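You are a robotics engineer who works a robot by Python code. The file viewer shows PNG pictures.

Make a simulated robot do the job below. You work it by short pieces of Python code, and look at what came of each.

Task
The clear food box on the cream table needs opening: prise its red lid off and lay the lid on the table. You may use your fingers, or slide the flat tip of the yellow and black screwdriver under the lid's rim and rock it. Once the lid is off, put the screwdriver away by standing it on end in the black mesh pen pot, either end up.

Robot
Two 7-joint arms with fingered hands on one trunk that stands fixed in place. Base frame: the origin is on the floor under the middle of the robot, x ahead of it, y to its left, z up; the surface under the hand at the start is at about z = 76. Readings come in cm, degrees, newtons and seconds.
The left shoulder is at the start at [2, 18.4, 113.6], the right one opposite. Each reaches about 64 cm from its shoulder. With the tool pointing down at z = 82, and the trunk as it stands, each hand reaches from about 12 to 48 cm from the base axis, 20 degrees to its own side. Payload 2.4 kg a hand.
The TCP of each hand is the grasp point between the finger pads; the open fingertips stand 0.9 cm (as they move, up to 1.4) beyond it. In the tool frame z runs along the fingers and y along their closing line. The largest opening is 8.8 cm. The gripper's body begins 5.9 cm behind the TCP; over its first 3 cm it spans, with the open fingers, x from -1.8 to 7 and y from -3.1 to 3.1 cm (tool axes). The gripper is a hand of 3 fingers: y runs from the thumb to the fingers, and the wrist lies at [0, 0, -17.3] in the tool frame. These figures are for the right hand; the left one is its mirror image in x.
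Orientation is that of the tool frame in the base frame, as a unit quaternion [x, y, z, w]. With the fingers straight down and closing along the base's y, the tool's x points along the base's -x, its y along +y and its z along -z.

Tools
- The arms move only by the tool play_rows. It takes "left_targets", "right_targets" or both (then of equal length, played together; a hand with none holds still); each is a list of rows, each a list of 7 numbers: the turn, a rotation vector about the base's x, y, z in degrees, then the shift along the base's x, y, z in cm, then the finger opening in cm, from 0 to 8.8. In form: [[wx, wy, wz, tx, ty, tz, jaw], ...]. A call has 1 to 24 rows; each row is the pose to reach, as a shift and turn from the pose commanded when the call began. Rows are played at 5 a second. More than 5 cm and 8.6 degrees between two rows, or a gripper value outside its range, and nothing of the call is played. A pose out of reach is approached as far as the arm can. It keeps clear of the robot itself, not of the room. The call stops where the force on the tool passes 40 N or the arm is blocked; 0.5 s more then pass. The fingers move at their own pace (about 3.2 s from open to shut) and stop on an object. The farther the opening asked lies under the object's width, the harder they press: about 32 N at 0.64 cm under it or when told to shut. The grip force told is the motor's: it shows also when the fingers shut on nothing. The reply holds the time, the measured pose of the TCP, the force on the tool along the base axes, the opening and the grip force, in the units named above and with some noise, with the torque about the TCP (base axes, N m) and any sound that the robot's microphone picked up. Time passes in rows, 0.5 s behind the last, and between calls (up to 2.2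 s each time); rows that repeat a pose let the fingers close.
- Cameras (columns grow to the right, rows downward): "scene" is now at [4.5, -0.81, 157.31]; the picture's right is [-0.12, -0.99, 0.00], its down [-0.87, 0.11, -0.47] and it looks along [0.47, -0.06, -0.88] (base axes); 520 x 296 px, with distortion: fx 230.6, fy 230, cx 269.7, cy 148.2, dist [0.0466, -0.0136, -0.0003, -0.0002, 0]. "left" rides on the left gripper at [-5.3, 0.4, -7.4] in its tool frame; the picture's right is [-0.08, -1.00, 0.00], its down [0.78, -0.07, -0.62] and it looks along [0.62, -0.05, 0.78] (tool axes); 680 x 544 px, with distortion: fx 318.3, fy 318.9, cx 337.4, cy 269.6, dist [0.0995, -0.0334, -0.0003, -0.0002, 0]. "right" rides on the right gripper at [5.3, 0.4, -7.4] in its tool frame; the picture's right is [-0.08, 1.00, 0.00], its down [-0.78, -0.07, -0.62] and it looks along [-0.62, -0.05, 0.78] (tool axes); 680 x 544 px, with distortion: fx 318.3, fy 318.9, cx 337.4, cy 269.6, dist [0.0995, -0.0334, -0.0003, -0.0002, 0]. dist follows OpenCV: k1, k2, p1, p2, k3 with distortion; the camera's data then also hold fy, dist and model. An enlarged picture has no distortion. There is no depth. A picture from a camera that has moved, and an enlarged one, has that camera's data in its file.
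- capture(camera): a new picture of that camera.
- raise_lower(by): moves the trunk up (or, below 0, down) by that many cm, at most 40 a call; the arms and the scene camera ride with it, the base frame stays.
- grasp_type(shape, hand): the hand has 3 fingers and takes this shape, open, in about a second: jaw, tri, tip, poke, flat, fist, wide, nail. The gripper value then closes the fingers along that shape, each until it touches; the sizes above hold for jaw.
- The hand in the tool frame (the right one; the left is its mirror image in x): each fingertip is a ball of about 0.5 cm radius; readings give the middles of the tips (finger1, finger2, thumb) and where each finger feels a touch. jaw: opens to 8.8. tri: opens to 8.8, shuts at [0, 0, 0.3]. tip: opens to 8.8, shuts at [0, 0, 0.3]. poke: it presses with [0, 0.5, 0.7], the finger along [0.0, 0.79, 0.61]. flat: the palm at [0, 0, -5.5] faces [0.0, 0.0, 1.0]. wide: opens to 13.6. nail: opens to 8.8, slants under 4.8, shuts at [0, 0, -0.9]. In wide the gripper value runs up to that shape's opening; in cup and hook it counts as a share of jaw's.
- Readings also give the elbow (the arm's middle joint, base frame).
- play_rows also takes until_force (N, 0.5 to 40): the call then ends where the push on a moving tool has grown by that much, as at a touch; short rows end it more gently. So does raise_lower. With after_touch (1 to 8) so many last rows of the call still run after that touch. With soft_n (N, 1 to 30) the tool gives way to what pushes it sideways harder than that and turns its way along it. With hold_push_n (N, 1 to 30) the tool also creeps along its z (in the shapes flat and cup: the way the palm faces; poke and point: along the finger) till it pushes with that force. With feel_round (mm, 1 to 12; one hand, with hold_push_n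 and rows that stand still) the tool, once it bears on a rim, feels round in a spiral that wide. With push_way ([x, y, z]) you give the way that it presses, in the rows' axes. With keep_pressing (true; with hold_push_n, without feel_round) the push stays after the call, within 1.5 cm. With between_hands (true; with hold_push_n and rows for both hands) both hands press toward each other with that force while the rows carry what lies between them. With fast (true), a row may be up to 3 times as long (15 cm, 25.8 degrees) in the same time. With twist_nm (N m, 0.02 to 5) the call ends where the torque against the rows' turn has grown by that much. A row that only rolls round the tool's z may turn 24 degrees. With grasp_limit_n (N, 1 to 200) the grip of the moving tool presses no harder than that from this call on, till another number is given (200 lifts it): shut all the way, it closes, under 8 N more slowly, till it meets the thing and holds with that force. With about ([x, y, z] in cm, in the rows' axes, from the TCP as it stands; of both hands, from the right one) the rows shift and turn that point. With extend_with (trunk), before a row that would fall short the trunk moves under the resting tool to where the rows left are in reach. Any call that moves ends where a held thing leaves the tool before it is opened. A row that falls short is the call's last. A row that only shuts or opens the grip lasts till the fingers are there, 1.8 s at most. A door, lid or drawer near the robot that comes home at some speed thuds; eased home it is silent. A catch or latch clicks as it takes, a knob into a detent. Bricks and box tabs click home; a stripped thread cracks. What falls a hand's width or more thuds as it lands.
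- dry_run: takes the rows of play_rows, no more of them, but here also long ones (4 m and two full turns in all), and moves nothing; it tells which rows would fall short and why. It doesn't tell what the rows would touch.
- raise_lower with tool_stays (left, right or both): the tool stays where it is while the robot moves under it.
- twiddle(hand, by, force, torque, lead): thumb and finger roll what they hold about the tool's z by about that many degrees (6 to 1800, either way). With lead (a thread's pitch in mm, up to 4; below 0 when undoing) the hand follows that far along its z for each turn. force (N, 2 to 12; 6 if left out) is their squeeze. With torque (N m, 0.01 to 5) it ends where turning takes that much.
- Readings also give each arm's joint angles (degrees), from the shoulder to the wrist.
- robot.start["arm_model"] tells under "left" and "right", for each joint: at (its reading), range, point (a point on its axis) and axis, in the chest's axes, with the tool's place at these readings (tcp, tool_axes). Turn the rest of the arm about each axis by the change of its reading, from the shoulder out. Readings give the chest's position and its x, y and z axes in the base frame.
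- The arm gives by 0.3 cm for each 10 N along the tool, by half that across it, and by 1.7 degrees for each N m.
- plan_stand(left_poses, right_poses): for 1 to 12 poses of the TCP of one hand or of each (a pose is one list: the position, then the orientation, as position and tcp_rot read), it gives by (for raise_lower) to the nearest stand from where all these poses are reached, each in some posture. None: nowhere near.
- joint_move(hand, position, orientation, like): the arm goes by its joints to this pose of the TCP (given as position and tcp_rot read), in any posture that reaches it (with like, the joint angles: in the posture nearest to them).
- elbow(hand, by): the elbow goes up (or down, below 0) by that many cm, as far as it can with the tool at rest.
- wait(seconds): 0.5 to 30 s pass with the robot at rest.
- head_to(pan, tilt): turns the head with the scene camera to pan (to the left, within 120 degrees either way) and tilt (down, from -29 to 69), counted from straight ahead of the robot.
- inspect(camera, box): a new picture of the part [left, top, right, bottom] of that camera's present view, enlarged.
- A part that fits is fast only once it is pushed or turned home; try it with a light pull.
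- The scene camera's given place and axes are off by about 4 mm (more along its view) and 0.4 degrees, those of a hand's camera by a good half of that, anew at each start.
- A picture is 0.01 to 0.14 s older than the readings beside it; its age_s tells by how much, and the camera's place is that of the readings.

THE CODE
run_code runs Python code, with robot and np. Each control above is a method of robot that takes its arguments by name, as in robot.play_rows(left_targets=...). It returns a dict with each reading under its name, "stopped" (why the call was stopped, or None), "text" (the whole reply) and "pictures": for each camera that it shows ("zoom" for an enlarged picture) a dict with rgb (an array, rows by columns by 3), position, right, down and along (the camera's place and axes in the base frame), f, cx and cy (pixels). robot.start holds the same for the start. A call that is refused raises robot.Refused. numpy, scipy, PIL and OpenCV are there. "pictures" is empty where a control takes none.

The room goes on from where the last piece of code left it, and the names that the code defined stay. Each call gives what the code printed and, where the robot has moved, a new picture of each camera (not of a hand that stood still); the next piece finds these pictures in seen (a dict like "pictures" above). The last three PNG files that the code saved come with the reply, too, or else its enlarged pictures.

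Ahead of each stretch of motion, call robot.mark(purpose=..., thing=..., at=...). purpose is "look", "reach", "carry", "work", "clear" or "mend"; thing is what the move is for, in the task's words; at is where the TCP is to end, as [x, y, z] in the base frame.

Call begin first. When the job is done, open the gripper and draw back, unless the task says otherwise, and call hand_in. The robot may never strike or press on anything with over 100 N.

Request:
begin()

```text
The code runs in /workdir/runs/start0.
time_s: 0.0
left_position: [30.02, 20.8, 115.88]
left_tcp_rot: [0.0, 1.0, 0.001, 0.0]
left_wrist_force: [0.0, 0.5, 0.2]
left_moment: [-0.02, -0.01, 0.01]
left_gripper_width: 8.81
left_finger_force: 0.0
left_shape: jaw
left_fingertips: [[-0.79, 4.87, 0.26], [0.77, 4.9, 0.32], [0.11, -5.01, 0.36]]
left_joint angles: [169.4, -10.3, -15.8, 97.7, 13.1, -75.1, 72.6]
left_elbow: [8.74, 14.63, 136.33]
right_position: [39.74, -13.82, 112.46]
right_tcp_rot: [0.0, 1.0, 0.001, 0.001]
right_wrist_force: [-0.6, -0.3, 0.2]
right_moment: [-0.03, -0.02, -0.01]
right_gripper_width: 8.81
right_finger_force: 0.0
right_shape: jaw
right_fingertips: [[0.83, 4.92, 0.38], [-0.78, 4.91, 0.38], [0.04, -4.94, 0.27]]
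right_joint angles: [144.9, -0.3, 11.7, 67.0, -6.5, -78.5, -78.9]
right_elbow: [17.66, -17.6, 131.32]
trunk travel left (down, up): [-34.9, 48.1]
chest position: [0.07, -0.0, 113.54]
chest axes: [[1.0, 0.0, -0.0002], [0.0, 1.0, 0.0], [0.0002, 0.0, 1.0]]
head pan, tilt: [-7.1, 61.8]
at 0 s; pictures: scene, right, left
```

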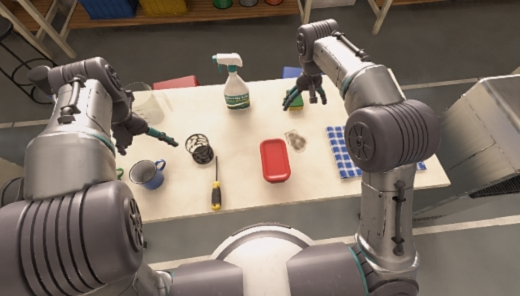

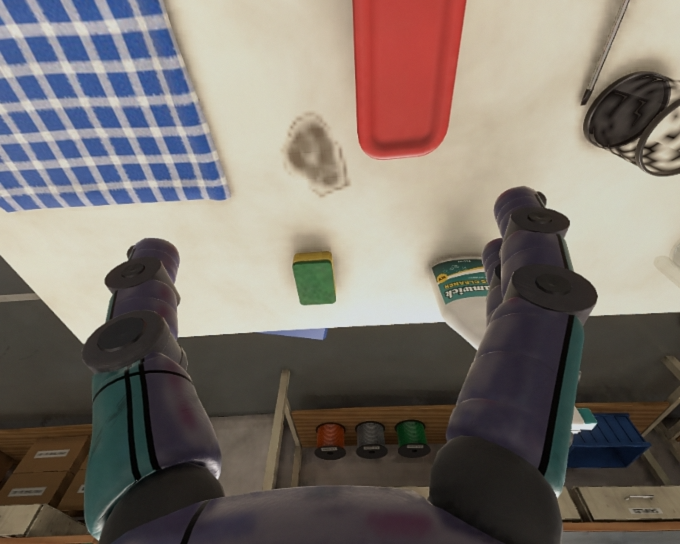

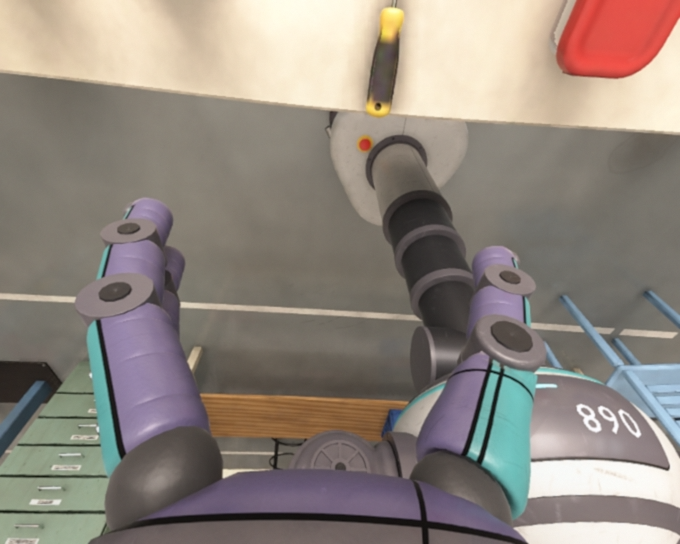

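```python
print(robot.start.keys())
for k,p in robot.start['pictures'].items():
    print(k,{a:b for a,b in p.items() if a!='rgb'})
print(robot.start['arm_model'])
a=robot.inspect(camera='scene',box=[170,115,320,220])
b=robot.inspect(camera='scene',box=[240,130,320,195])
c=robot.inspect(camera='scene',box=[175,125,255,215])
print({k:v for k,v in a['pictures']['zoom'].items() if k!='rgb'}, a['pictures']['zoom']['rgb'].shape)
```

```text
dict_keys(['stopped', 'text', 'time_s', 'left_position', 'left_tcp_rot', 'left_wrist_force', 'left_moment', 'left_gripper_width', 'left_finger_force', 'left_shape', 'left_fingertips', 'left_joint angles', 'left_elbow', 'right_position', 'right_tcp_rot', 'right_wrist_force', 'right_moment', 'right_gripper_width', 'right_finger_force', 'right_shape', 'right_fingertips', 'right_joint angles', 'right_elbow', 'trunk travel left (down, up)', 'chest position', 'chest axes', 'head pan, tilt', 'pictures', 'arm_model'])
scene {'position': array([  4.5 ,  -0.81, 157.31]), 'right': array([-0.1234, -0.9924,  0.    ]), 'down': array([-0.8747,  0.1087, -0.4723]), 'along': array([ 0.4686, -0.0583, -0.8815]), 'f': 230.6, 'cx': 269.7, 'cy': 148.2, 'fy': 230.0, 'dist': array([ 0.0466, -0.0136, -0.0003, -0.0002,  0.    ]), 'model': 'radial', 'age_s': 0.078}
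right {'position': array([ 34.29, -13.4 , 119.9 ]), 'right': array([0.0844, 0.9964, 0.    ]), 'down': array([ 0.7811, -0.0662,  0.6209]), 'along': array([ 0.6186, -0.0523, -0.784 ]), 'f': 318.3, 'cx': 337.4, 'cy': 269.6, 'fy': 318.9, 'dist': array([ 0.0995, -0.0334, -0.0003, -0.0002,  0.    ]), 'model': 'radial', 'age_s': 0.086}
left {'position': array([ 35.25,  21.31, 123.26]), 'right': array([ 8.340e-02, -9.965e-01,  2.000e-04]), 'down': array([-0.7803, -0.0653,  0.622 ]), 'along': array([-0.6199, -0.052 , -0.783 ]), 'f': 318.3, 'cx': 337.4, 'cy': 269.6, 'fy': 318.9, 'dist': array([ 0.0995, -0.0334, -0.0003, -0.0002,  0.    ]), 'model': 'radial', 'age_s': 0.113}
{'left': {'at': [169.41, -10.34, -15.81, 97.67, 13.15, -75.12, 72.56], 'range': [[-66.0, 170.0], [-23.0, 147.0], [-147.0, 147.0], [2.0, 144.0], [-164.0, 164.0], [-115.0, 115.0], [-172.0, 172.0]], 'point': [[1.97, 12.32, 0.02], [1.97, 18.43, 0.02], [3.27, 17.14, 6.96], [8.79, 14.84, 22.82], [16.11, 16.51, 23.47], [29.96, 20.86, 19.62], [29.96, 20.86, 14.12]], 'axis': [[0.0, -1.0, 0.0], [-0.983, 0.0, 0.1835], [-0.1805, 0.1795, -0.967], [-0.2362, 0.9465, 0.2198], [-0.9221, -0.2896, 0.2564], [0.2997, -0.954, 0.0001], [-0.0003, 0.0, 1.0]], 'slides': [False, False, False, False, False, False, False], 'tcp': [29.96, 20.86, 2.31], 'tool_axes': [[-1.0, 0.0, -0.0003], [0.0, 1.0, 0.0], [0.0003, 0.0, -1.0]]}, 'right': {'at': [144.93, -0.31, 11.66, 66.99, -6.53, -78.52, -78.93], 'range': [[-66.0, 170.0], [-23.0, 147.0], [-147.0, 147.0], [2.0, 144.0], [-164.0, 164.0], [-115.0, 115.0], [-172.0, 172.0]], 'point': [[1.97, -12.32, 0.02], [1.97, -18.43, 0.02], [6.09, -18.39, 5.9], [17.81, -17.77, 18.13], [25.17, -16.64, 19.28], [39.61, -13.81, 16.3], [39.61, -13.81, 10.8]], 'axis': [[0.0, -1.0, 0.0], [0.8186, 0.0, -0.5743], [0.5743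, 0.0054, 0.8186], [-0.1685, 0.9793, 0.1118], [0.9619, 0.1882, -0.1985], [0.1919, -0.9814, -0.0004], [0.0004, 0.0004, -1.0]], 'slides': [False, False, False, False, False, False, False], 'tcp': [39.62, -13.81, -1.01], 'tool_axes': [[-1.0, 0.0002, -0.0004], [0.0002, 1.0, 0.0004], [0.0004, 0.0004, -1.0]]}}
{'position': array([  4.5 ,  -0.81, 157.31]), 'right': array([-0.1234, -0.9924,  0.    ]), 'down': array([-0.8747,  0.1087, -0.4723]), 'along': array([ 0.4686, -0.0583, -0.8815]), 'f': 649.3, 'cx': 328.4, 'cy': 93.4, 'age_s': 0.078} (295, 520, 3)
at 0 s; pictures: 002_zoom.png, 003_zoom.png, 004_zoom.png
```

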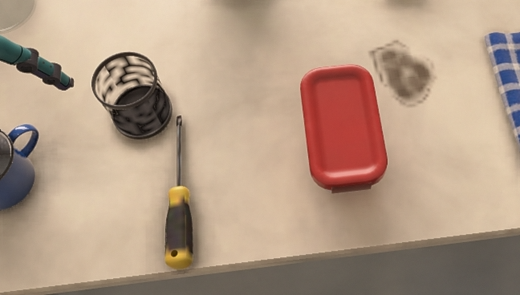

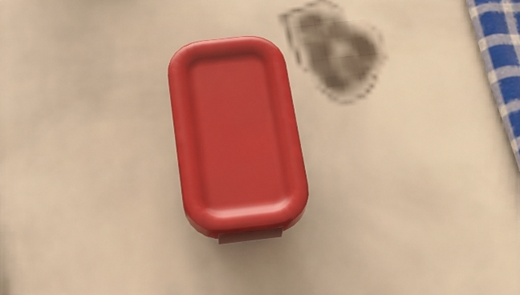

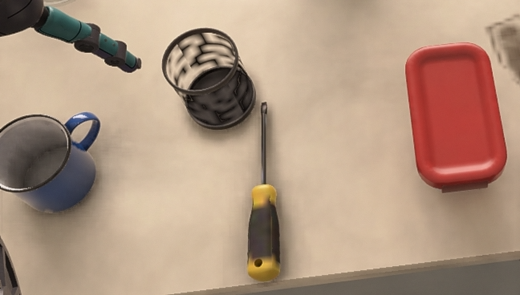

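```python
d=robot.inspect(camera='left',box=[530,0,680,110])
e=robot.inspect(camera='right',box=[320,0,500,180])
f=robot.inspect(camera='scene',box=[255,160,300,192])
for q in (d,e,f): print({k:v for k,v in q['pictures']['zoom'].items() if k!='rgb'}, q['pictures']['zoom']['rgb'].shape)
```

```text
{'position': array([ 35.25,  21.31, 123.26]), 'right': array([ 8.340e-02, -9.965e-01,  2.000e-04]), 'down': array([-0.7803, -0.0653,  0.622 ]), 'along': array([-0.6199, -0.052 , -0.783 ]), 'f': 1558.7, 'cx': -886.1, 'cy': 1254.8, 'age_s': 0.113} (545, 680, 3)
{'position': array([ 34.29, -13.4 , 119.9 ]), 'right': array([0.0844, 0.9964, 0.    ]), 'down': array([ 0.7811, -0.0662,  0.6209]), 'along': array([ 0.6186, -0.0523, -0.784 ]), 'f': 1026.7, 'cx': 112.7, 'cy': 825.5, 'age_s': 0.086} (545, 680, 3)
{'position': array([  4.5 ,  -0.81, 157.31]), 'right': array([-0.1234, -0.9924,  0.    ]), 'down': array([-0.8747,  0.1087, -0.4723]), 'along': array([ 0.4686, -0.0583, -0.8815]), 'f': 2123.5, 'cx': 188.1, 'cy': -108.9, 'age_s': 0.078} (295, 520, 3)
at 0 s; pictures: 005_zoom.png, 006_zoom.png, 007_zoom.png
```

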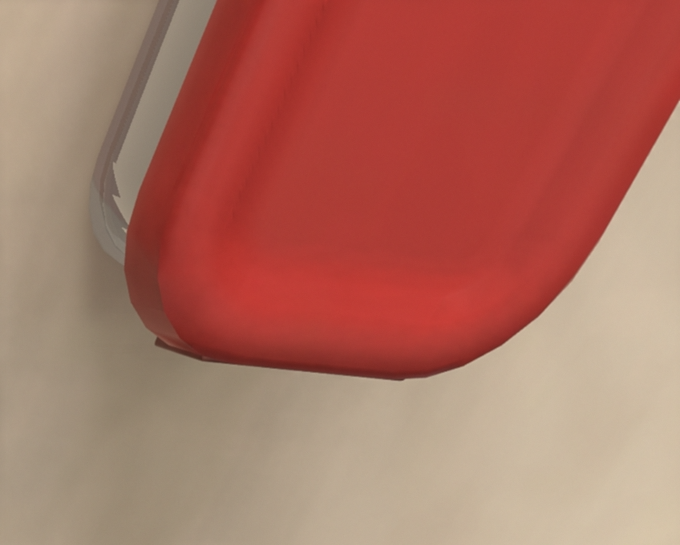

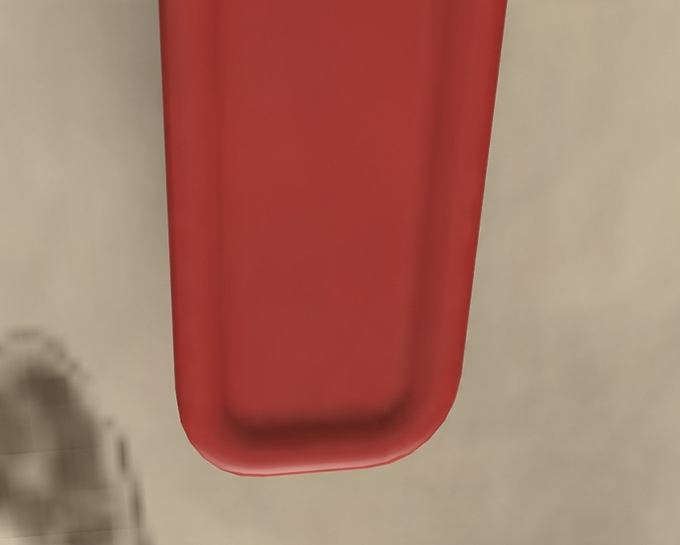

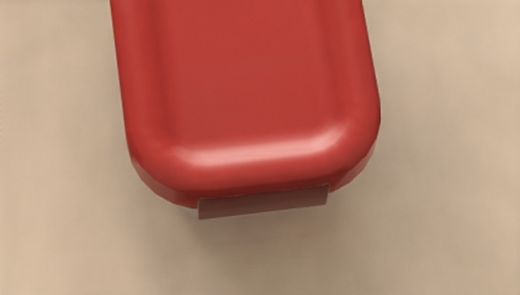

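```python
import cv2
from PIL import Image
from scipy.spatial.transform import Rotation as Rot
np.set_printoptions(precision=2,suppress=True)
def ray(p,u,v):
    if 'dist' in p and p.get('dist') is not None:
        K=np.array([[p['f'],0,p['cx']],[0,p.get('fy',p['f']),p['cy']],[0,0,1.]])
        x,y=cv2.undistortPoints(np.array([[[u,v]]],float),K,np.array(p['dist']))[0,0]
    else:
        x=(u-p['cx'])/p['f']; y=(v-p['cy'])/p['f']
    d=np.array(p['along'])+x*np.array(p['right'])+y*np.array(p['down'])
    return np.array(p['position'],float),d/np.linalg.norm(d)
def atz(p,u,v,z):
    o,d=ray(p,u,v); return o+d*(z-o[2])/d[2]
def proj(p,P):
    q=np.array(P,float)-p['position']
    x,y,z=q@p['right'],q@p['down'],q@p['along']
    x/=z;y/=z
    if p.get('dist') is not None:
        k1,k2,p1,p2,k3=p['dist'];r2=x*x+y*y
        s=1+k1*r2+k2*r2*r2
        x,y=x*s+2*p1*x*y+p2*(r2+2*x*x),y*s+p1*(r2+2*y*y)+2*p2*x*y
    return np.array([p['cx']+p['f']*x,p['cy']+p.get('fy',p['f'])*y])
def tri(*obs):
    A=np.zeros((3,3));b=np.zeros(3);rs=[]
    for p,u,v in obs:
        o,d=ray(p,u,v);M=np.eye(3)-np.outer(d,d);A+=M;b+=M@o;rs.append((o,M))
    P=np.linalg.solve(A,b)
    return P,[round(float(np.linalg.norm(M@(P-o))),2) for o,M in rs]
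Z=lambda r:r['pictures']['zoom']
S0=robot.start['pictures']
A,B,C,D,E,F=map(Z,(a,b,c,d,e,f))
print('sd hole',tri((C,258,263),(S0['left'],378,106)))
print('sd tip',tri((C,264,102),(S0['right'],583,104)))
print('sd collar',tri((C,264,185),(S0['left'],394,8)))
print('ledge left corner',tri((F,199,219),(D,155,345)))
print('far edge of lid',tri((B,225,38),(E,315,472)))
print('stain',tri((A,420,71),(S0['right'],298,153)))
print('cloth corner',tri((A,487,33),(S0['right'],228,198)))
for z in (80,81,82,83):
    print(z,[atz(B,*uv,z) for uv in [(168,75),(183,205),(286,62),(308,195),(225,37),(248,230),(219,244),(282,236)]])
    print(z,[atz(E,*uv,z) for uv in [(160,0),(176,390),(507,0),(461,380),(315,472)]])
g=robot.inspect(camera='left',box=[340,0,440,120])
h=robot.inspect(camera='right',box=[560,0,680,180])
i=robot.inspect(camera='right',box=[560,60,620,120])
```

```text
sd hole (array([26.51, 15.37, 79.06]), [0.18, 0.18])
sd tip (array([46.15, 14.65, 76.93]), [0.17, 0.17])
sd collar (array([35.54, 14.98, 77.46]), [0.26, 0.26])
ledge left corner (array([31.29, -4.46, 80.05]), [0.19, 0.19])
far edge of lid (array([47.82, -7.22, 83.23]), [0.08, 0.08])
stain (array([ 47.16, -19.01,  80.47]), [0.27, 0.27])
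cloth corner (array([ 51.93, -29.21,  80.92]), [0.05, 0.05])
80 [array([46.79, -2.22, 80.  ]), array([35.02, -2.19, 80.  ]), array([ 46.8 , -12.27,  80.  ]), array([ 34.64, -12.12,  80.  ]), array([49.88, -7.46, 80.  ]), array([32.33, -6.99, 80.  ]), array([31.47, -4.6 , 80.  ]), array([31.51, -9.55, 80.  ])]
80 [array([ 34.12, -11.94,  80.  ]), array([ 45.43, -11.98,  80.  ]), array([35.  , -1.47, 80.  ]), array([45.97, -1.49, 80.  ]), array([48.94, -6.73, 80.  ])]
81 [array([46.24, -2.2 , 81.  ]), array([34.63, -2.17, 81.  ]), array([ 46.26, -12.12,  81.  ]), array([ 34.25, -11.97,  81.  ]), array([49.29, -7.37, 81.  ]), array([31.97, -6.91, 81.  ]), array([31.12, -4.56, 81.  ]), array([31.17, -9.43, 81.  ])]
81 [array([ 34.12, -11.98,  81.  ]), array([ 45.15, -12.02,  81.  ]), array([34.99, -1.77, 81.  ]), array([45.67, -1.79, 81.  ]), array([48.57, -6.9 , 81.  ])]
82 [array([45.7 , -2.18, 82.  ]), array([34.23, -2.16, 82.  ]), array([ 45.71, -11.98,  82.  ]), array([ 33.86, -11.83,  82.  ]), array([48.71, -7.29, 82.  ]), array([31.61, -6.83, 82.  ]), array([30.77, -4.51, 82.  ]), array([30.82, -9.32, 82.  ])]
82 [array([ 34.13, -12.02,  82.  ]), array([ 44.87, -12.05,  82.  ]), array([34.97, -2.07, 82.  ]), array([45.38, -2.09, 82.  ]), array([48.2 , -7.06, 82.  ])]
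83 [array([45.15, -2.17, 83.  ]), array([33.84, -2.14, 83.  ]), array([ 45.16, -11.83,  83.  ]), array([ 33.47, -11.68,  83.  ]), array([48.12, -7.2 , 83.  ]), array([31.25, -6.75, 83.  ]), array([30.43, -4.46, 83.  ]), array([30.47, -9.21, 83.  ])]
83 [array([ 34.13, -12.05,  83.  ]), array([ 44.59, -12.09,  83.  ]), array([34.95, -2.37, 83.  ]), array([45.09, -2.39, 83.  ]), array([47.84, -7.23, 83.  ])]
at 0 s; pictures: 008_zoom.png, 009_zoom.png, 010_zoom.png
```

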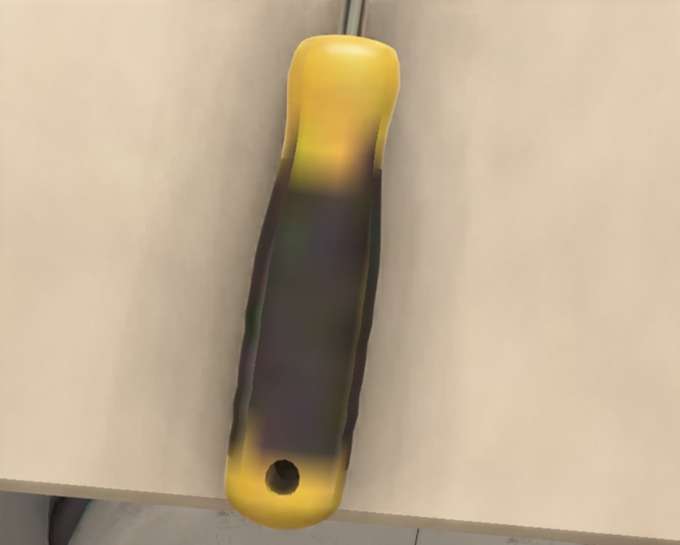

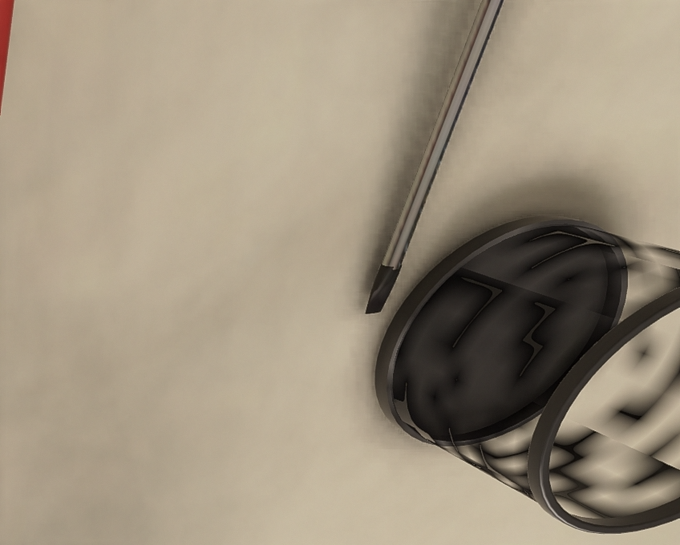

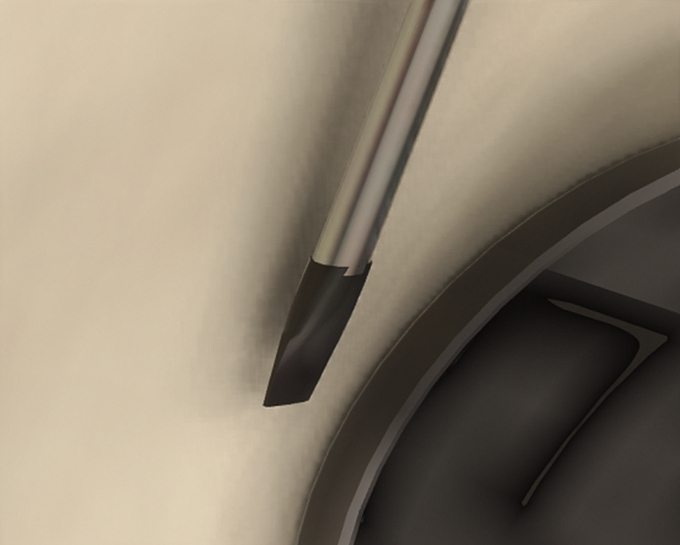

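```python
G,H,I=map(Z,(g,h,i))
for z in (75,76,77):
    print(z,'near edge scene',atz(C,300,275,z),atz(C,500,249,z),'left',atz(G,50,482,z),atz(G,600,525,z))
for z in (76.5,77,77.5,78):
    print(z,'handle',[atz(G,*uv,z) for uv in [(290,70),(400,75),(283,160),(383,165),(245,310),(374,320),(227,470),(346,480),(285,528),(352,36)]])
    print('  scene',[atz(C,*uv,z) for uv in [(252,193),(277,193),(249,235),(279,235),(263,281),(264,184),(264,102)]])
    print('  tip',atz(I,264,406,z),atz(I,309,401,z),'shaft',atz(I,313,258,z),atz(I,371,263,z),atz(H,492,0,z))
print('box bottom',atz(D,90,200,76),atz(D,160,0,76),atz(D,122,265,76))
print('stain',[atz(A,*uv,76) for uv in [(370,50),(410,107),(437,78),(395,40),(380,82)]])
print('cloth',[atz(S0['scene'],*uv,76) for uv in [(326,127),(341,178)]])
j=robot.inspect(camera='scene',box=[178,128,222,170])
k=robot.inspect(camera='scene',box=[195,170,240,214])
l=robot.inspect(camera='left',box=[540,20,620,84])
```

```text
75 near edge scene [25.89 11.57 75.  ] [ 26.03 -10.34  75.  ] left [24.89 21.51 75.  ] [25.08  5.73 75.  ]
76 near edge scene [25.63 11.42 76.  ] [ 25.77 -10.23  76.  ] left [25.11 21.5  76.  ] [25.29  6.05 76.  ]
77 near edge scene [25.37 11.27 77.  ] [ 25.51 -10.11  77.  ] left [25.32 21.5  77.  ] [25.5   6.37 77.  ]
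76.5 handle [array([34.64, 16.43, 76.5 ]), array([34.76, 13.81, 76.5 ]), array([32.89, 16.32, 76.5 ]), array([32.99, 13.86, 76.5 ]), array([29.68, 16.78, 76.5 ]), array([29.73, 13.43, 76.5 ]), array([25.91, 16.72, 76.5 ]), array([25.94, 13.45, 76.5 ]), array([24.59, 14.91, 76.5 ]), array([35.39, 15.08, 76.5 ])]
  scene [array([35.31, 16.33, 76.5 ]), array([34.97, 13.55, 76.5 ]), array([30.53, 16.69, 76.5 ]), array([30.13, 13.45, 76.5 ]), array([25.35, 15.25, 76.5 ]), array([36.21, 14.98, 76.5 ]), array([46.55, 14.82, 76.5 ])]
  tip [46.24 14.59 76.5 ] [46.23 15.16 76.5 ] shaft [44.5  14.58 76.5 ] [44.62 15.34 76.5 ] [36.74 15.29 76.5 ]
77 handle [array([34.64, 16.48, 77.  ]), array([34.77, 13.89, 77.  ]), array([32.91, 16.37, 77.  ]), array([33.02, 13.94, 77.  ]), array([29.73, 16.83, 77.  ]), array([29.79, 13.52, 77.  ]), array([26.01, 16.77, 77.  ]), array([26.04, 13.53, 77.  ]), array([24.7 , 14.98, 77.  ]), array([35.39, 15.15, 77.  ])]
  scene [array([35.12, 16.22, 77.  ]), array([34.78, 13.46, 77.  ]), array([30.37, 16.58, 77.  ]), array([29.97, 13.36, 77.  ]), array([25.22, 15.15, 77.  ]), array([36.02, 14.88, 77.  ]), array([46.29, 14.72, 77.  ])]
  tip [46.11 14.27 77.  ] [46.09 14.83 77.  ] shaft [44.38 14.26 77.  ] [44.5  15.01 77.  ] [36.71 14.96 77.  ]
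77.5 handle [array([34.65, 16.54, 77.5 ]), array([34.77, 13.97, 77.5 ]), array([32.94, 16.42, 77.5 ]), array([33.04, 14.02, 77.5 ]), array([29.79, 16.88, 77.5 ]), array([29.85, 13.6 , 77.5 ]), array([26.11, 16.82, 77.5 ]), array([26.14, 13.62, 77.5 ]), array([24.82, 15.05, 77.5 ]), array([35.39, 15.22, 77.5 ])]
  scene [array([34.93, 16.11, 77.5 ]), array([34.59, 13.37, 77.5 ]), array([30.21, 16.47, 77.5 ]), array([29.81, 13.27, 77.5 ]), array([25.09, 15.05, 77.5 ]), array([35.82, 14.78, 77.5 ]), array([46.03, 14.62, 77.5 ])]
  tip [45.97 13.95 77.5 ] [45.96 14.5  77.5 ] shaft [44.26 13.94 77.5 ] [44.38 14.68 77.5 ] [36.68 14.63 77.5 ]
78 handle [array([34.66, 16.59, 78.  ]), array([34.78, 14.05, 78.  ]), array([32.96, 16.48, 78.  ]), array([33.07, 14.1 , 78.  ]), array([29.85, 16.93, 78.  ]), array([29.91, 13.68, 78.  ]), array([26.21, 16.87, 78.  ]), array([26.24, 13.7 , 78.  ]), array([24.93, 15.12, 78.  ]), array([35.39, 15.28, 78.  ])]
  scene [array([34.74, 16.01, 78.  ]), array([34.4 , 13.29, 78.  ]), array([30.05, 16.36, 78.  ]), array([29.65, 13.18, 78.  ]), array([24.97, 14.95, 78.  ]), array([35.62, 14.68, 78.  ]), array([45.77, 14.53, 78.  ])]
  tip [45.83 13.62 78.  ] [45.82 14.17 78.  ] shaft [44.15 13.62 78.  ] [44.26 14.35 78.  ] [36.66 14.3  78.  ]
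box bottom [33.69 -3.5  76.  ] [37.62 -3.29 76.  ] [32.42 -4.97 76.  ]
stain [array([ 54.17, -13.17,  76.  ]), array([ 44.16, -17.3 ,  76.  ]), array([ 48.29, -22.01,  76.  ]), array([ 55.44, -17.12,  76.  ]), array([ 48.65, -13.76,  76.  ])]
cloth [array([ 54.84, -30.87,  76.  ]), array([ 31.92, -30.98,  76.  ])]
at 0 s; pictures: 011_zoom.png, 012_zoom.png, 013_zoom.png
```

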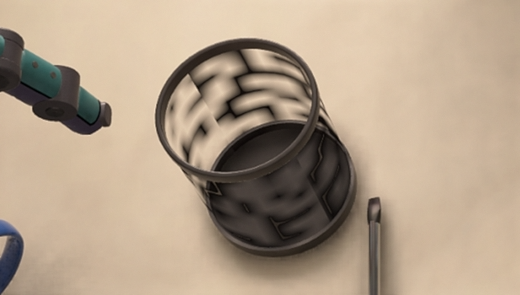

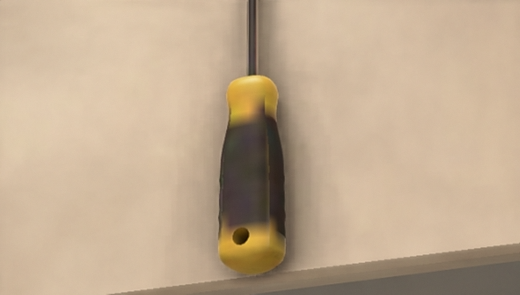

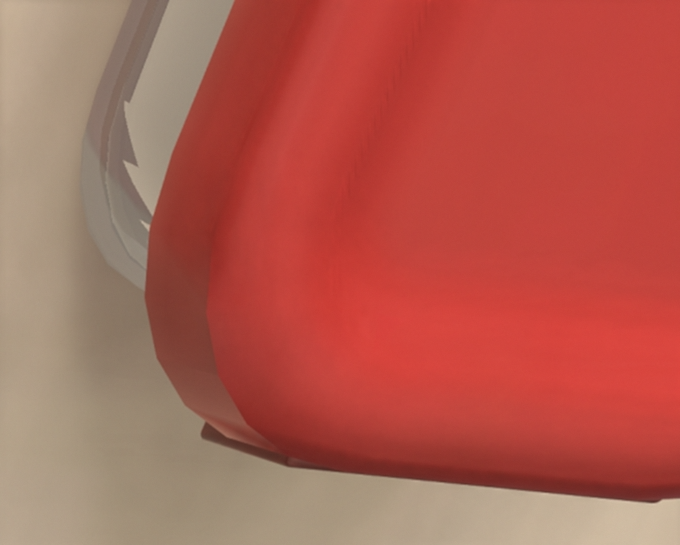

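```python
J,K_,L=map(Z,(j,k,l))
for z in (84,85,86,87):
    print(z,'pot rim',[atz(J,*uv,z) for uv in [(156,118),(321,100),(250,39),(222,182)]])
print('pot base',[atz(J,*uv,76.3) for uv in [(356,182),(275,257)]],[atz(H,*uv,76.3) for uv in [(375,380),(545,215)]])
print(robot.plan_stand(left_poses=[[29.5,15.2,77.8,1,0,0,0],[13,-7,82,1,0,0,0],[16,-7,78,1,0,0,0]],right_poses=[[41,-7,81,0,1,0,0],[36,-21,77,0,1,0,0]])['text'])
print(robot.dry_run(left_targets=[[0,0,-90,0,-3,-15,6],[0,0,-180,-0.5,-5.6,-30,6],[0,0,-180,-0.5,-5.6,-38,6],[0,0,-180,-5,-8,-32,3],[0,0,-180,-17,-27.8,-34,3],[0,0,-180,-14,-27.8,-35,3],[0,0,-180,-14,-27.8,-40,3]])['text'])
```

```text
84 pot rim [array([48.63, 24.5 , 84.  ]), array([48.66, 16.04, 84.  ]), array([52.87, 19.78, 84.  ]), array([44.47, 21.01, 84.  ])]
85 pot rim [array([48.03, 24.15, 85.  ]), array([48.06, 15.81, 85.  ]), array([52.21, 19.5 , 85.  ]), array([43.92, 20.71, 85.  ])]
86 pot rim [array([47.43, 23.81, 86.  ]), array([47.45, 15.58, 86.  ]), array([51.55, 19.22, 86.  ]), array([43.38, 20.42, 86.  ])]
87 pot rim [array([46.83, 23.46, 87.  ]), array([46.85, 15.35, 87.  ]), array([50.89, 18.94, 87.  ]), array([42.83, 20.12, 87.  ])]
pot base [array([47.74, 15.87, 76.3 ]), array([43.68, 20.3 , 76.3 ])] [array([48.88, 16.  , 76.3 ]), array([43.39, 20.1 , 76.3 ])]
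by: 0.0
every row is in reach
left fingertips at the last pose, as now bent (base frame): [[15.2, -11.8, 75.6], [16.8, -11.8, 75.6], [16.0, -1.9, 75.6]]
at 0 s; pictures: scene
```

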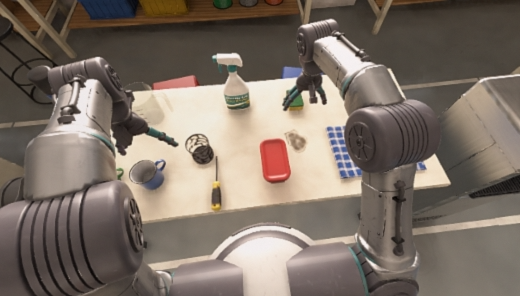

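```python
cmd={h:dict(p=np.array(robot.start[h+'_position'],float),R=Rot.from_quat(robot.start[h+'_tcp_rot']),j=8.8) for h in('left','right')}
last=robot.start
def show(r,hands=('left','right')):
    print('t',r['time_s'],'stopped:',r['stopped'])
    for h in hands:
        print(h,{k[len(h)+1:]:v for k,v in r.items() if k.startswith(h+'_')})
    ex={k:v for k,v in r.items() if not k.startswith(('left_','right_')) and k not in('text','pictures','stopped','time_s','chest axes','head pan, tilt','trunk travel left (down, up)')}
    print(ex)
def torows(h,poses):
    c=cmd[h]
    return [list(map(float,np.r_[(R*c['R'].inv()).as_rotvec(degrees=True),np.array(p)-c['p'],j])) for p,R,j in poses]
def play(left=None,right=None,**kw):
    global last
    arg={}
    if left: arg['left_targets']=torows('left',left)
    if right: arg['right_targets']=torows('right',right)
    r=robot.play_rows(**arg,**kw); last=r
    for h,ps in(('left',left),('right',right)):
        if ps:
            if r['stopped'] or 'hold_push_n' in kw or 'soft_n' in kw:
                cmd[h]=dict(p=np.array(r[h+'_position'],float),R=Rot.from_quat(r[h+'_tcp_rot']),j=ps[-1][2])
            else:
                cmd[h]=dict(p=np.array(ps[-1][0],float),R=ps[-1][1],j=ps[-1][2])
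    show(r,[h for h,ps in(('left',left),('right',right)) if ps])
    return r
def ease(t,a=0.2):
    t=np.clip(t,0,1); v=1/(1-a)
    return float(v*t*t/(2*a) if t<a else (1-v*(1-t)**2/(2*a) if t>1-a else v*(t-a/2)))
def bez(P,s):
    P=[np.array(p,float) for p in P]
    while len(P)>1: P=[(1-s)*a+s*b for a,b in zip(P,P[1:])]
    return P[0]
def path(h,p,R=None,j=None,n=8,via=(),rv=None,a=0.2,start=None):
    c=start or cmd[h]; R=c['R'] if R is None else R; j=c['j'] if j is None else j
    rv=(R*c['R'].inv()).as_rotvec(degrees=True) if rv is None else np.array(rv,float)
    out=[]
    for i in range(1,n+1):
        s=ease(i/n,a)
        out.append((bez([c['p'],*via,p],s),Rot.from_rotvec(rv*s,degrees=True)*c['R'],c['j']+(j-c['j'])*s))
    return out
robot.mark(purpose='reach',thing='yellow and black screwdriver',at=[29.5,15.15,77.8])
r=play(left=path('left',[29.5,15.15,84.5],j=5.6,n=24,via=[[29.5,15.15,98]],rv=[0,0,-179.9],a=0.12))
```

```text
t 5.2 stopped: None
left {'position': [29.5, 15.07, 84.42], 'tcp_rot': [1.0, 0.0, -0.001, -0.002], 'wrist_force': [0.2, 0.1, 0.0], 'moment': [0.01, 0.0, -0.01], 'gripper_width': 5.55, 'finger_force': 0.1, 'shape': 'jaw', 'fingertips': [[-0.78, 3.27, 0.39], [0.75, 3.3, 0.41], [-0.01, -3.37, 0.25]], 'joint angles': [119.1, 2.9, 10.0, 112.1, -53.7, -12.8, -34.6], 'elbow': [24.07, 19.18, 122.93]}
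{"left joints allow a turn about the tool's z of": [150.0, -320.0], 'chest position': [0.07, -0.0, 113.54]}
at 5 s; pictures: scene, left
```

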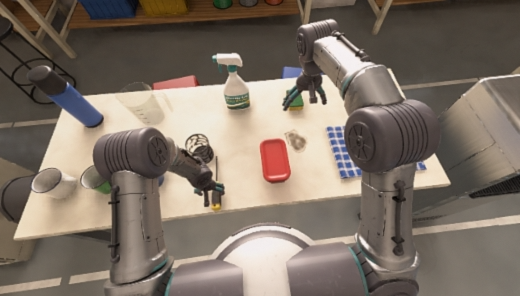

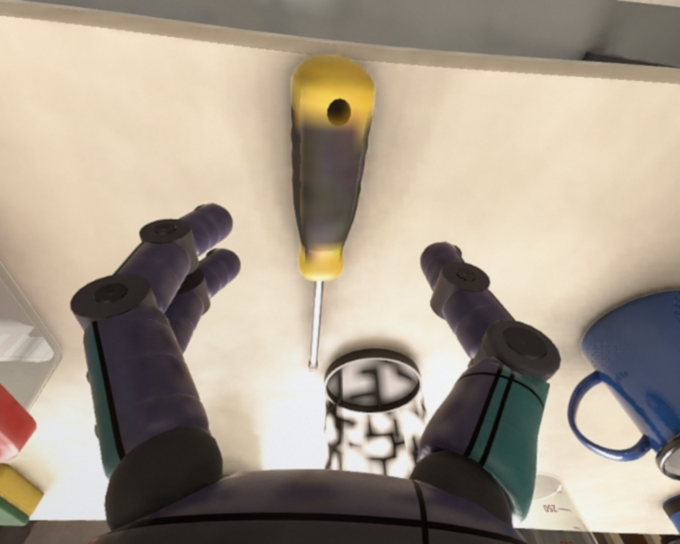

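```python
L1=seen['left']
print({k:v for k,v in L1.items() if k!='rgb'})
print('hole',tri((L1,339,112),(G,283,477)),tri((L1,339,112),(K_,240,236)))
print('tip',tri((L1,313,370),(I,286,403)))
print('collar',tri((L1,319,281),(G,352,36)))
for z in (77,77.5,78):
    print(z,[atz(L1,*uv,z) for uv in [(291,95),(375,100),(293,180),(361,185),(299,262),(343,265),(334,55)]])
for z in (75.5,76,76.5): print(z,atz(L1,150,42,z),atz(L1,500,70,z), 'pot base',atz(L1,375,348,z))
m=robot.inspect(camera='left',box=[270,320,360,392])
n_=robot.inspect(camera='left',box=[0,270,160,480])
```

```text
{'position': array([24.08, 14.74, 91.8 ]), 'right': array([-0.08,  1.  ,  0.  ]), 'down': array([0.78, 0.06, 0.62]), 'along': array([ 0.62,  0.05, -0.79]), 'f': 318.3, 'cx': 337.4, 'cy': 269.6, 'fy': 318.9, 'dist': array([ 0.1 , -0.03, -0.  , -0.  ,  0.  ]), 'model': 'radial', 'age_s': 0.09}
hole (array([26.61, 15.33, 79.72]), [0.29, 0.29]) (array([26.62, 15.1 , 79.57]), [0.13, 0.13])
tip (array([46.16, 14.71, 76.7 ]), [0.02, 0.02])
collar (array([35.43, 15.02, 78.34]), [0.31, 0.31])
77 [array([26.87, 13.14, 77.  ]), array([26.76, 16.56, 77.  ]), array([30.41, 13.18, 77.  ]), array([30.38, 16.47, 77.  ]), array([35.31, 13.5 , 77.  ]), array([35.32, 16.06, 77.  ]), array([25.43, 14.77, 77.  ])]
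77.5 [array([26.78, 13.19, 77.5 ]), array([26.67, 16.5 , 77.5 ]), array([30.19, 13.23, 77.5 ]), array([30.17, 16.41, 77.5 ]), array([34.93, 13.54, 77.5 ]), array([34.94, 16.01, 77.5 ]), array([25.39, 14.77, 77.5 ])]
78 [array([26.69, 13.24, 78.  ]), array([26.58, 16.44, 78.  ]), array([29.98, 13.28, 78.  ]), array([29.95, 16.35, 78.  ]), array([34.55, 13.58, 78.  ]), array([34.56, 15.97, 78.  ]), array([25.34, 14.77, 78.  ])]
75.5 [25.89  7.39 75.5 ] [25.6  21.84 75.5 ] pot base [44.57 19.53 75.5 ]
76 [25.84  7.61 76.  ] [25.55 21.62 76.  ] pot base [43.94 19.39 76.  ]
76.5 [25.78  7.84 76.5 ] [25.51 21.4  76.5 ] pot base [43.31 19.24 76.5 ]
at 5 s; pictures: 019_zoom.png, 020_zoom.png
```

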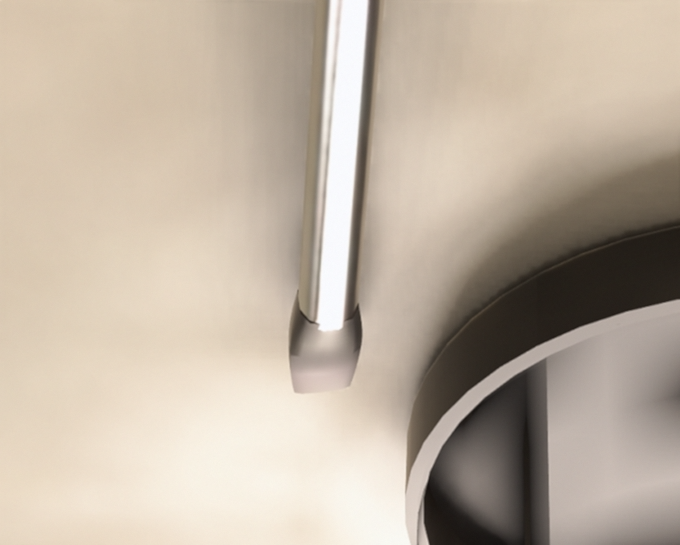

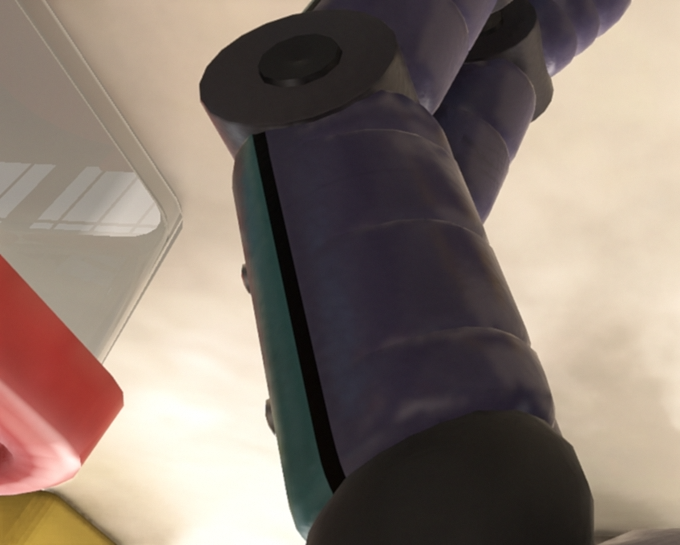

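```python
def tool2base(r,h,v): return np.array(r[h+'_position'])+Rot.from_quat(r[h+'_tcp_rot']).apply(v)
def base2tool(r,h,P): return Rot.from_quat(r[h+'_tcp_rot']).inv().apply(np.array(P)-np.array(r[h+'_position']))
for t in r['left_fingertips']: print(proj(L1,tool2base(r,'left',t)))
M=Z(m);N=Z(n_)
RL=Rot.from_quat([1,0,0,0])
Rg=Rot.from_euler('z',-0.8,degrees=True)*RL
ps=path('left',[29.4,14.95,78.0],R=Rg,j=4.6,n=7)
r=play(left=ps)
c1=robot.capture(camera='left')['pictures']['left']
Image.fromarray(c1['rgb']).save('pre.png')
```

```text
[214.81 219.41]
[222.04 263.56]
[445.96 261.54]
t 7.0 stopped: None
left {'position': [29.48, 14.91, 77.89], 'tcp_rot': [1.0, -0.008, 0.001, 0.0], 'wrist_force': [0.4, 0.3, 0.7], 'moment': [0.0, 0.03, 0.0], 'gripper_width': 4.62, 'finger_force': 0.0, 'shape': 'jaw', 'fingertips': [[-0.78, 2.97, 0.36], [0.8, 2.78, 0.35], [0.02, -2.84, 0.31]], 'joint angles': [104.7, -3.7, 4.6, 101.9, -54.3, -4.5, -32.0], 'elbow': [25.45, 16.7, 117.22]}
{"left joints allow a turn about the tool's z of": [160.0, -330.0], 'chest position': [0.07, -0.0, 113.54]}
at 7 s; pictures: scene, left, pre.png
```

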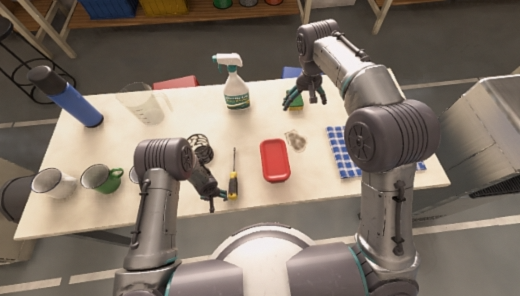

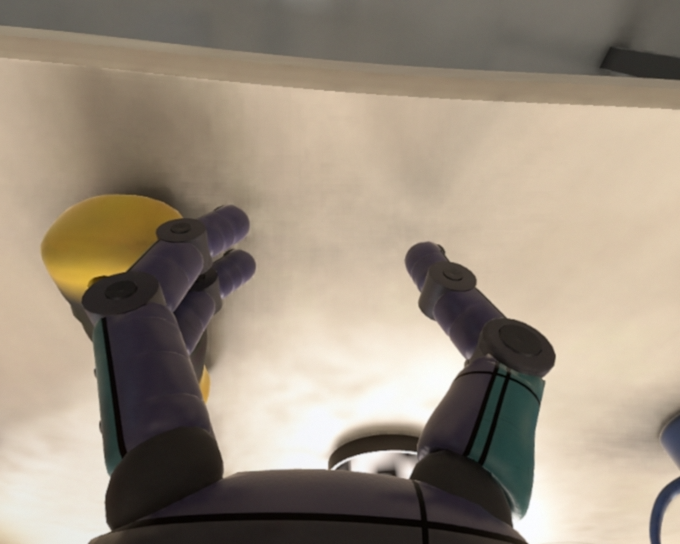

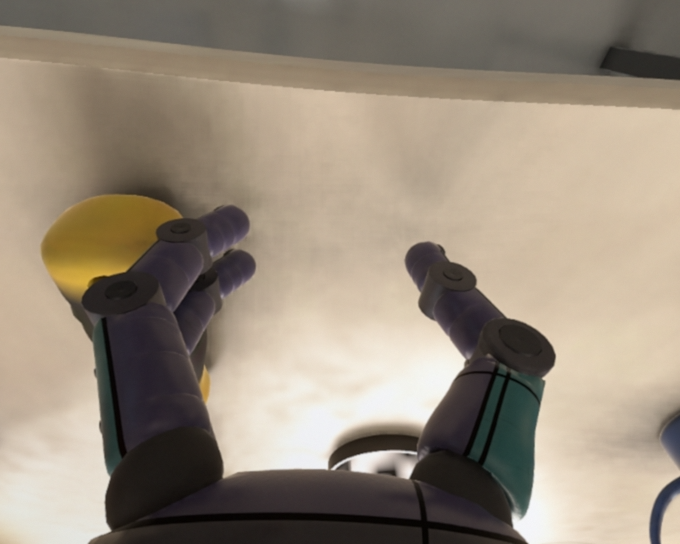

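```python
print(r['text'])
L2=seen['left']
a2=Z(robot.inspect(camera='scene',box=[170,115,320,220]))
k2=Z(robot.inspect(camera='scene',box=[205,142,262,205]))
k3=Z(robot.inspect(camera='scene',box=[205,168,250,215]))
```

```text
time_s: 7.0
left_position: [29.48, 14.91, 77.89]
left_tcp_rot: [1.0, -0.008, 0.001, 0.0]
left_wrist_force: [0.4, 0.3, 0.7]
left_moment: [0.0, 0.03, 0.0]
left_gripper_width: 4.62
left_finger_force: 0.0
left_shape: jaw
left_fingertips: [[-0.78, 2.97, 0.36], [0.8, 2.78, 0.35], [0.02, -2.84, 0.31]]
left_joint angles: [104.7, -3.7, 4.6, 101.9, -54.3, -4.5, -32.0]
left_elbow: [25.45, 16.7, 117.22]
right_position: [39.78, -13.82, 112.43]
right_tcp_rot: [0.0, 1.0, 0.001, 0.001]
right_wrist_force: [0.4, 1.0, 0.0]
right_moment: [-0.03, 0.01, 0.01]
right_gripper_width: 8.81
right_finger_force: 0.0
right_shape: jaw
right_fingertips: [[0.83, 4.92, 0.38], [-0.78, 4.91, 0.38], [0.04, -4.94, 0.27]]
right_joint angles: [144.8, -0.3, 11.7, 66.9, -6.5, -78.5, -78.9]
right_elbow: [17.91, -18.06, 131.63]
left joints allow a turn about the tool's z of: [160.0, -330.0]
trunk travel left (down, up): [-34.9, 48.1]
chest position: [0.07, -0.0, 113.54]
chest axes: [[1.0, 0.0, -0.0003], [0.0, 1.0, 0.0], [0.0003, 0.0, 1.0]]
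head pan, tilt: [-7.1, 61.8]
at 7 s; pictures: 024_zoom.png, 025_zoom.png, 026_zoom.png
```

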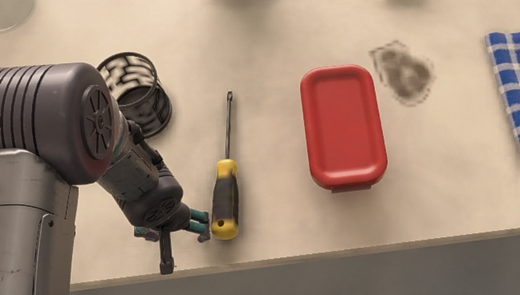

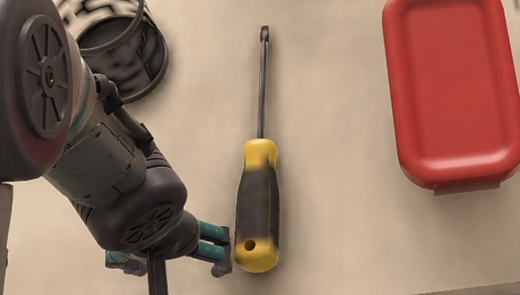

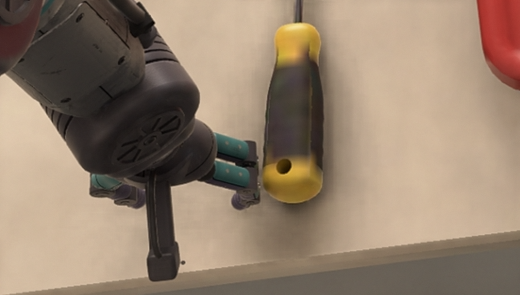

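```python
print('old',[atz(K_,*uv,78) for uv in [(218,215),(286,215),(227,97),(278,97),(252,275)]],atz(K_,240,236,79.6),atz(J,374,198,76.7))
print('new',[atz(k3,*uv,78) for uv in [(263,145),(324,148),(275,42),(321,44),(292,204)]],atz(k3,283,166,79.6),atz(k2,265,26,76.7))
print('left cam',atz(L2,41,250,78),atz(L2,210,385,77.5), atz(L2,125,195,78))
for z in (75.5,76,76.5): print(z,atz(L2,200,76,z),atz(L2,500,100,z))
print('pot base',tri((L1,375,348),(L2,385,435)))
```

```text
old [array([28.16, 16.58, 78.  ]), array([27.73, 13.1 , 78.  ]), array([34.51, 16.07, 78.  ]), array([34.18, 13.36, 78.  ]), array([24.87, 14.89, 78.  ])] [26.48 15.14 79.6 ] [46.41 14.81 76.7 ]
new [array([31.38, 10.71, 78.  ]), array([30.78,  7.31, 78.  ]), array([37.52,  9.77, 78.  ]), array([37.06,  7.12, 78.  ]), array([27.8 ,  9.25, 78.  ])] [29.51  9.44 79.6 ] [49.35  7.63 76.7 ]
left cam [29.83  7.27 78.  ] [36.98 10.2  77.5 ] [28.03  9.92 78.  ]
75.5 [25.83 11.31 75.5 ] [25.84 19.22 75.5 ]
76 [25.74 11.48 76.  ] [25.75 19.   76.  ]
76.5 [25.66 11.66 76.5 ] [25.67 18.77 76.5 ]
pot base (array([43.6 , 19.11, 76.29]), [0.19, 0.19])
at 7 s; pictures: none, as the robot has not moved
```

```python
robot.mark(purpose='mend',thing='yellow and black screwdriver',at=[32.4,8.95,78.0])
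Rg=Rot.from_euler('z',-4.8,degrees=True)*RL
ps=path('left',[32.4,8.95,82.0],R=Rg,j=5.4,n=10,via=[[29.3,15.6,85.0],[31.8,10.0,85.5]])
print(np.array([p for p,_,_ in ps]))
r=play(left=ps)
L3=robot.capture(camera='left')['pictures']['left']
```

```text
[[29.4  14.99 78.64]
 [29.48 14.92 80.33]
 [29.74 14.43 82.07]
 [30.15 13.61 83.26]
 [30.64 12.59 83.94]
 [31.16 11.48 84.12]
 [31.66 10.42 83.84]
 [32.09  9.54 83.12]
 [32.34  9.06 82.32]
 [32.4   8.95 82.  ]]
t 9.4 stopped: None
left {'position': [32.33, 8.85, 81.91], 'tcp_rot': [0.999, -0.04, -0.001, -0.003], 'wrist_force': [-0.1, 0.6, -0.7], 'moment': [-0.02, 0.0, 0.03], 'gripper_width': 5.31, 'finger_force': 0.1, 'shape': 'jaw', 'fingertips': [[-0.87, 3.15, 0.41], [0.79, 3.24, 0.36], [-0.01, -3.34, 0.24]], 'joint angles': [109.2, -3.3, 19.1, 95.3, -50.1, -22.7, -37.1], 'elbow': [25.39, 16.22, 119.02]}
{"left joints allow a turn about the tool's z of": [150.0, -270.0], 'chest position': [0.07, -0.0, 113.54]}
at 9 s; pictures: scene, left
```

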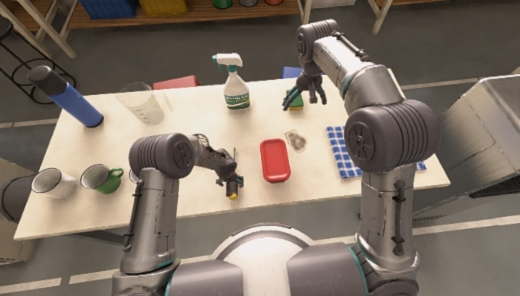

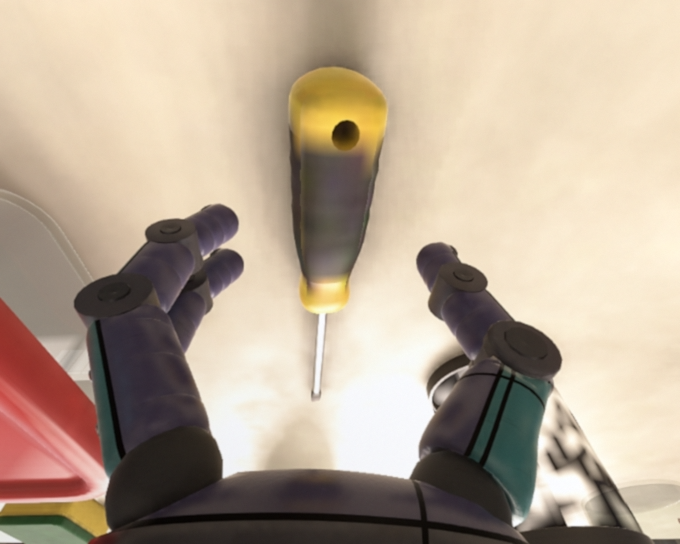

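```python
print([atz(L3,*uv,77.9) for uv in [(289,112),(387,115),(293,210),(370,215)]],atz(L3,316,400,76.7))
robot.mark(purpose='reach',thing='yellow and black screwdriver',at=[32.4,8.9,78.1])
ps=path('left',[32.4,8.9,78.1],j=4.5,n=5)
ps+=[(ps[-1][0],Rg,2.0)]
r=play(left=ps)
```

```text
[array([29.56,  7.3 , 77.9 ]), array([29.64, 10.51, 77.9 ]), array([33.07,  7.12, 77.9 ]), array([33.28, 10.22, 77.9 ])] [49.26  7.4  76.7 ]
t 11.9 stopped: None
left {'position': [32.52, 9.12, 78.12], 'tcp_rot': [0.999, -0.04, -0.001, -0.002], 'wrist_force': [1.3, -0.7, -0.5], 'moment': [0.01, 0.0, -0.01], 'gripper_width': 2.79, 'finger_force': 32.5, 'shape': 'jaw', 'fingertips': [[-0.81, 1.96, 0.37], [0.73, 1.99, 0.29], [0.05, -1.71, 0.08]], 'touch': [[-0.8, 1.71, 0.28], [0.75, 1.65, 0.44], [0.05, -1.48, 0.11]], 'joint angles': [101.0, -5.0, 16.6, 88.4, -51.0, -20.2, -37.2], 'elbow': [25.9, 15.65, 115.58]}
{"left joints allow a turn about the tool's z of": [150.0, -280.0], 'chest position': [0.08, -0.0, 113.54]}
at 12 s; pictures: scene, left
```

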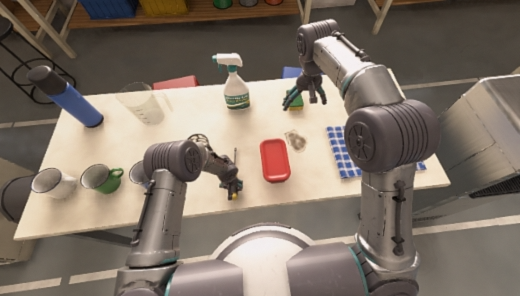

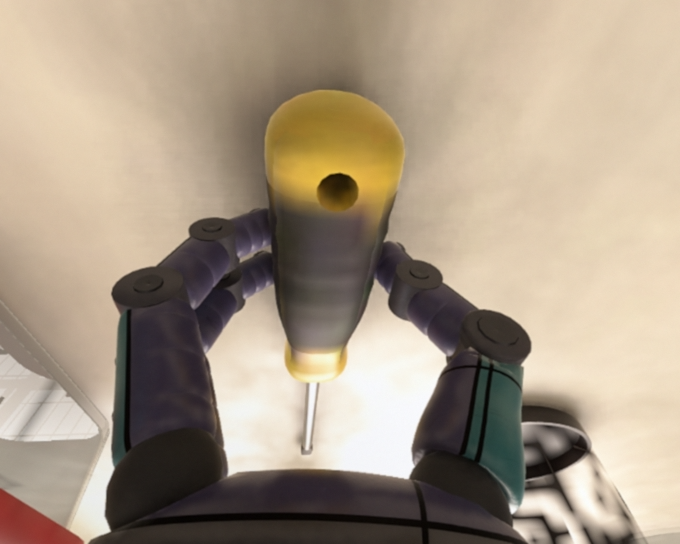

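```python
rg=r
T0=Z(robot.inspect(camera='left',box=[260,410,360,490]))
for z in (30,50,60,70,80,90,100,113): print(z,proj(S0['left'],[0,0,z]),proj(S0['left'],[-3,5,z]),proj(S0['left'],[3,-5,z]))
P=atz(seen['left'],306,454,76.7);print(P,base2tool(rg,'left',P))
ps=path('left',[13.0,-7.0,83.0],R=RL,n=16,via=[[32,9,88],[17,3,88],[13.5,-7,87]])
print(np.array([np.r_[p,p+R.apply([16.8,0,1.4])] for p,R,_ in ps]))
print(robot.dry_run(left_targets=torows('left',ps))['text'])
```

```text
30 [398.75 171.68] [380.34 180.22] [417.95 162.72]
50 [410.5 202.8] [388.38 212.22] [433.78 192.85]
60 [418.33 223.24] [393.7  233.13] [444.38 212.77]
70 [428.13 248.56] [400.34 258.89] [457.75 237.56]
80 [440.83 280.86] [408.88 291.56] [475.2  269.44]
90 [458.02 323.84] [420.35 334.67] [499.06 312.24]
100 [482.75 384.47] [436.67 394.84] [533.72 373.38]
113 [536.65 515.29] [471.8  522.52] [609.67 507.26]
[48.68  7.28 76.7 ] [16.25  0.55  1.38]
[[32.37  8.9  78.57 49.11  7.51 77.17]
 [32.12  8.83 79.9  48.87  7.5  78.5 ]
 [31.3   8.52 81.78 48.05  7.26 80.38]
 [29.67  7.76 83.66 46.43  6.62 82.26]
 [27.58  6.64 85.04 44.35  5.61 83.64]
 [25.26  5.22 85.99 42.03  4.3  84.59]
 [22.88  3.56 86.56 39.66  2.75 85.16]
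 [20.59  1.74 86.82 37.37  1.04 85.42]
 [18.5  -0.15 86.8  35.29 -0.74 85.4 ]
 [16.71 -2.02 86.55 33.51 -2.5  85.15]
 [15.27 -3.76 86.08 32.06 -4.13 84.68]
 [14.19 -5.25 85.41 30.99 -5.51 84.01]
 [13.48 -6.35 84.55 30.28 -6.5  83.15]
 [13.14 -6.86 83.74 29.94 -6.93 82.34]
 [13.03 -6.99 83.19 29.83 -7.01 81.79]
 [13.   -7.   83.   29.8  -7.   81.6 ]]
every row is in reach
left fingertips at the last pose, as now bent (base frame): [[12.2, -8.8, 82.7], [13.8, -8.9, 82.7], [13.0, -5.2, 82.9]]
at 12 s; pictures: scene, 032_zoom.png
```

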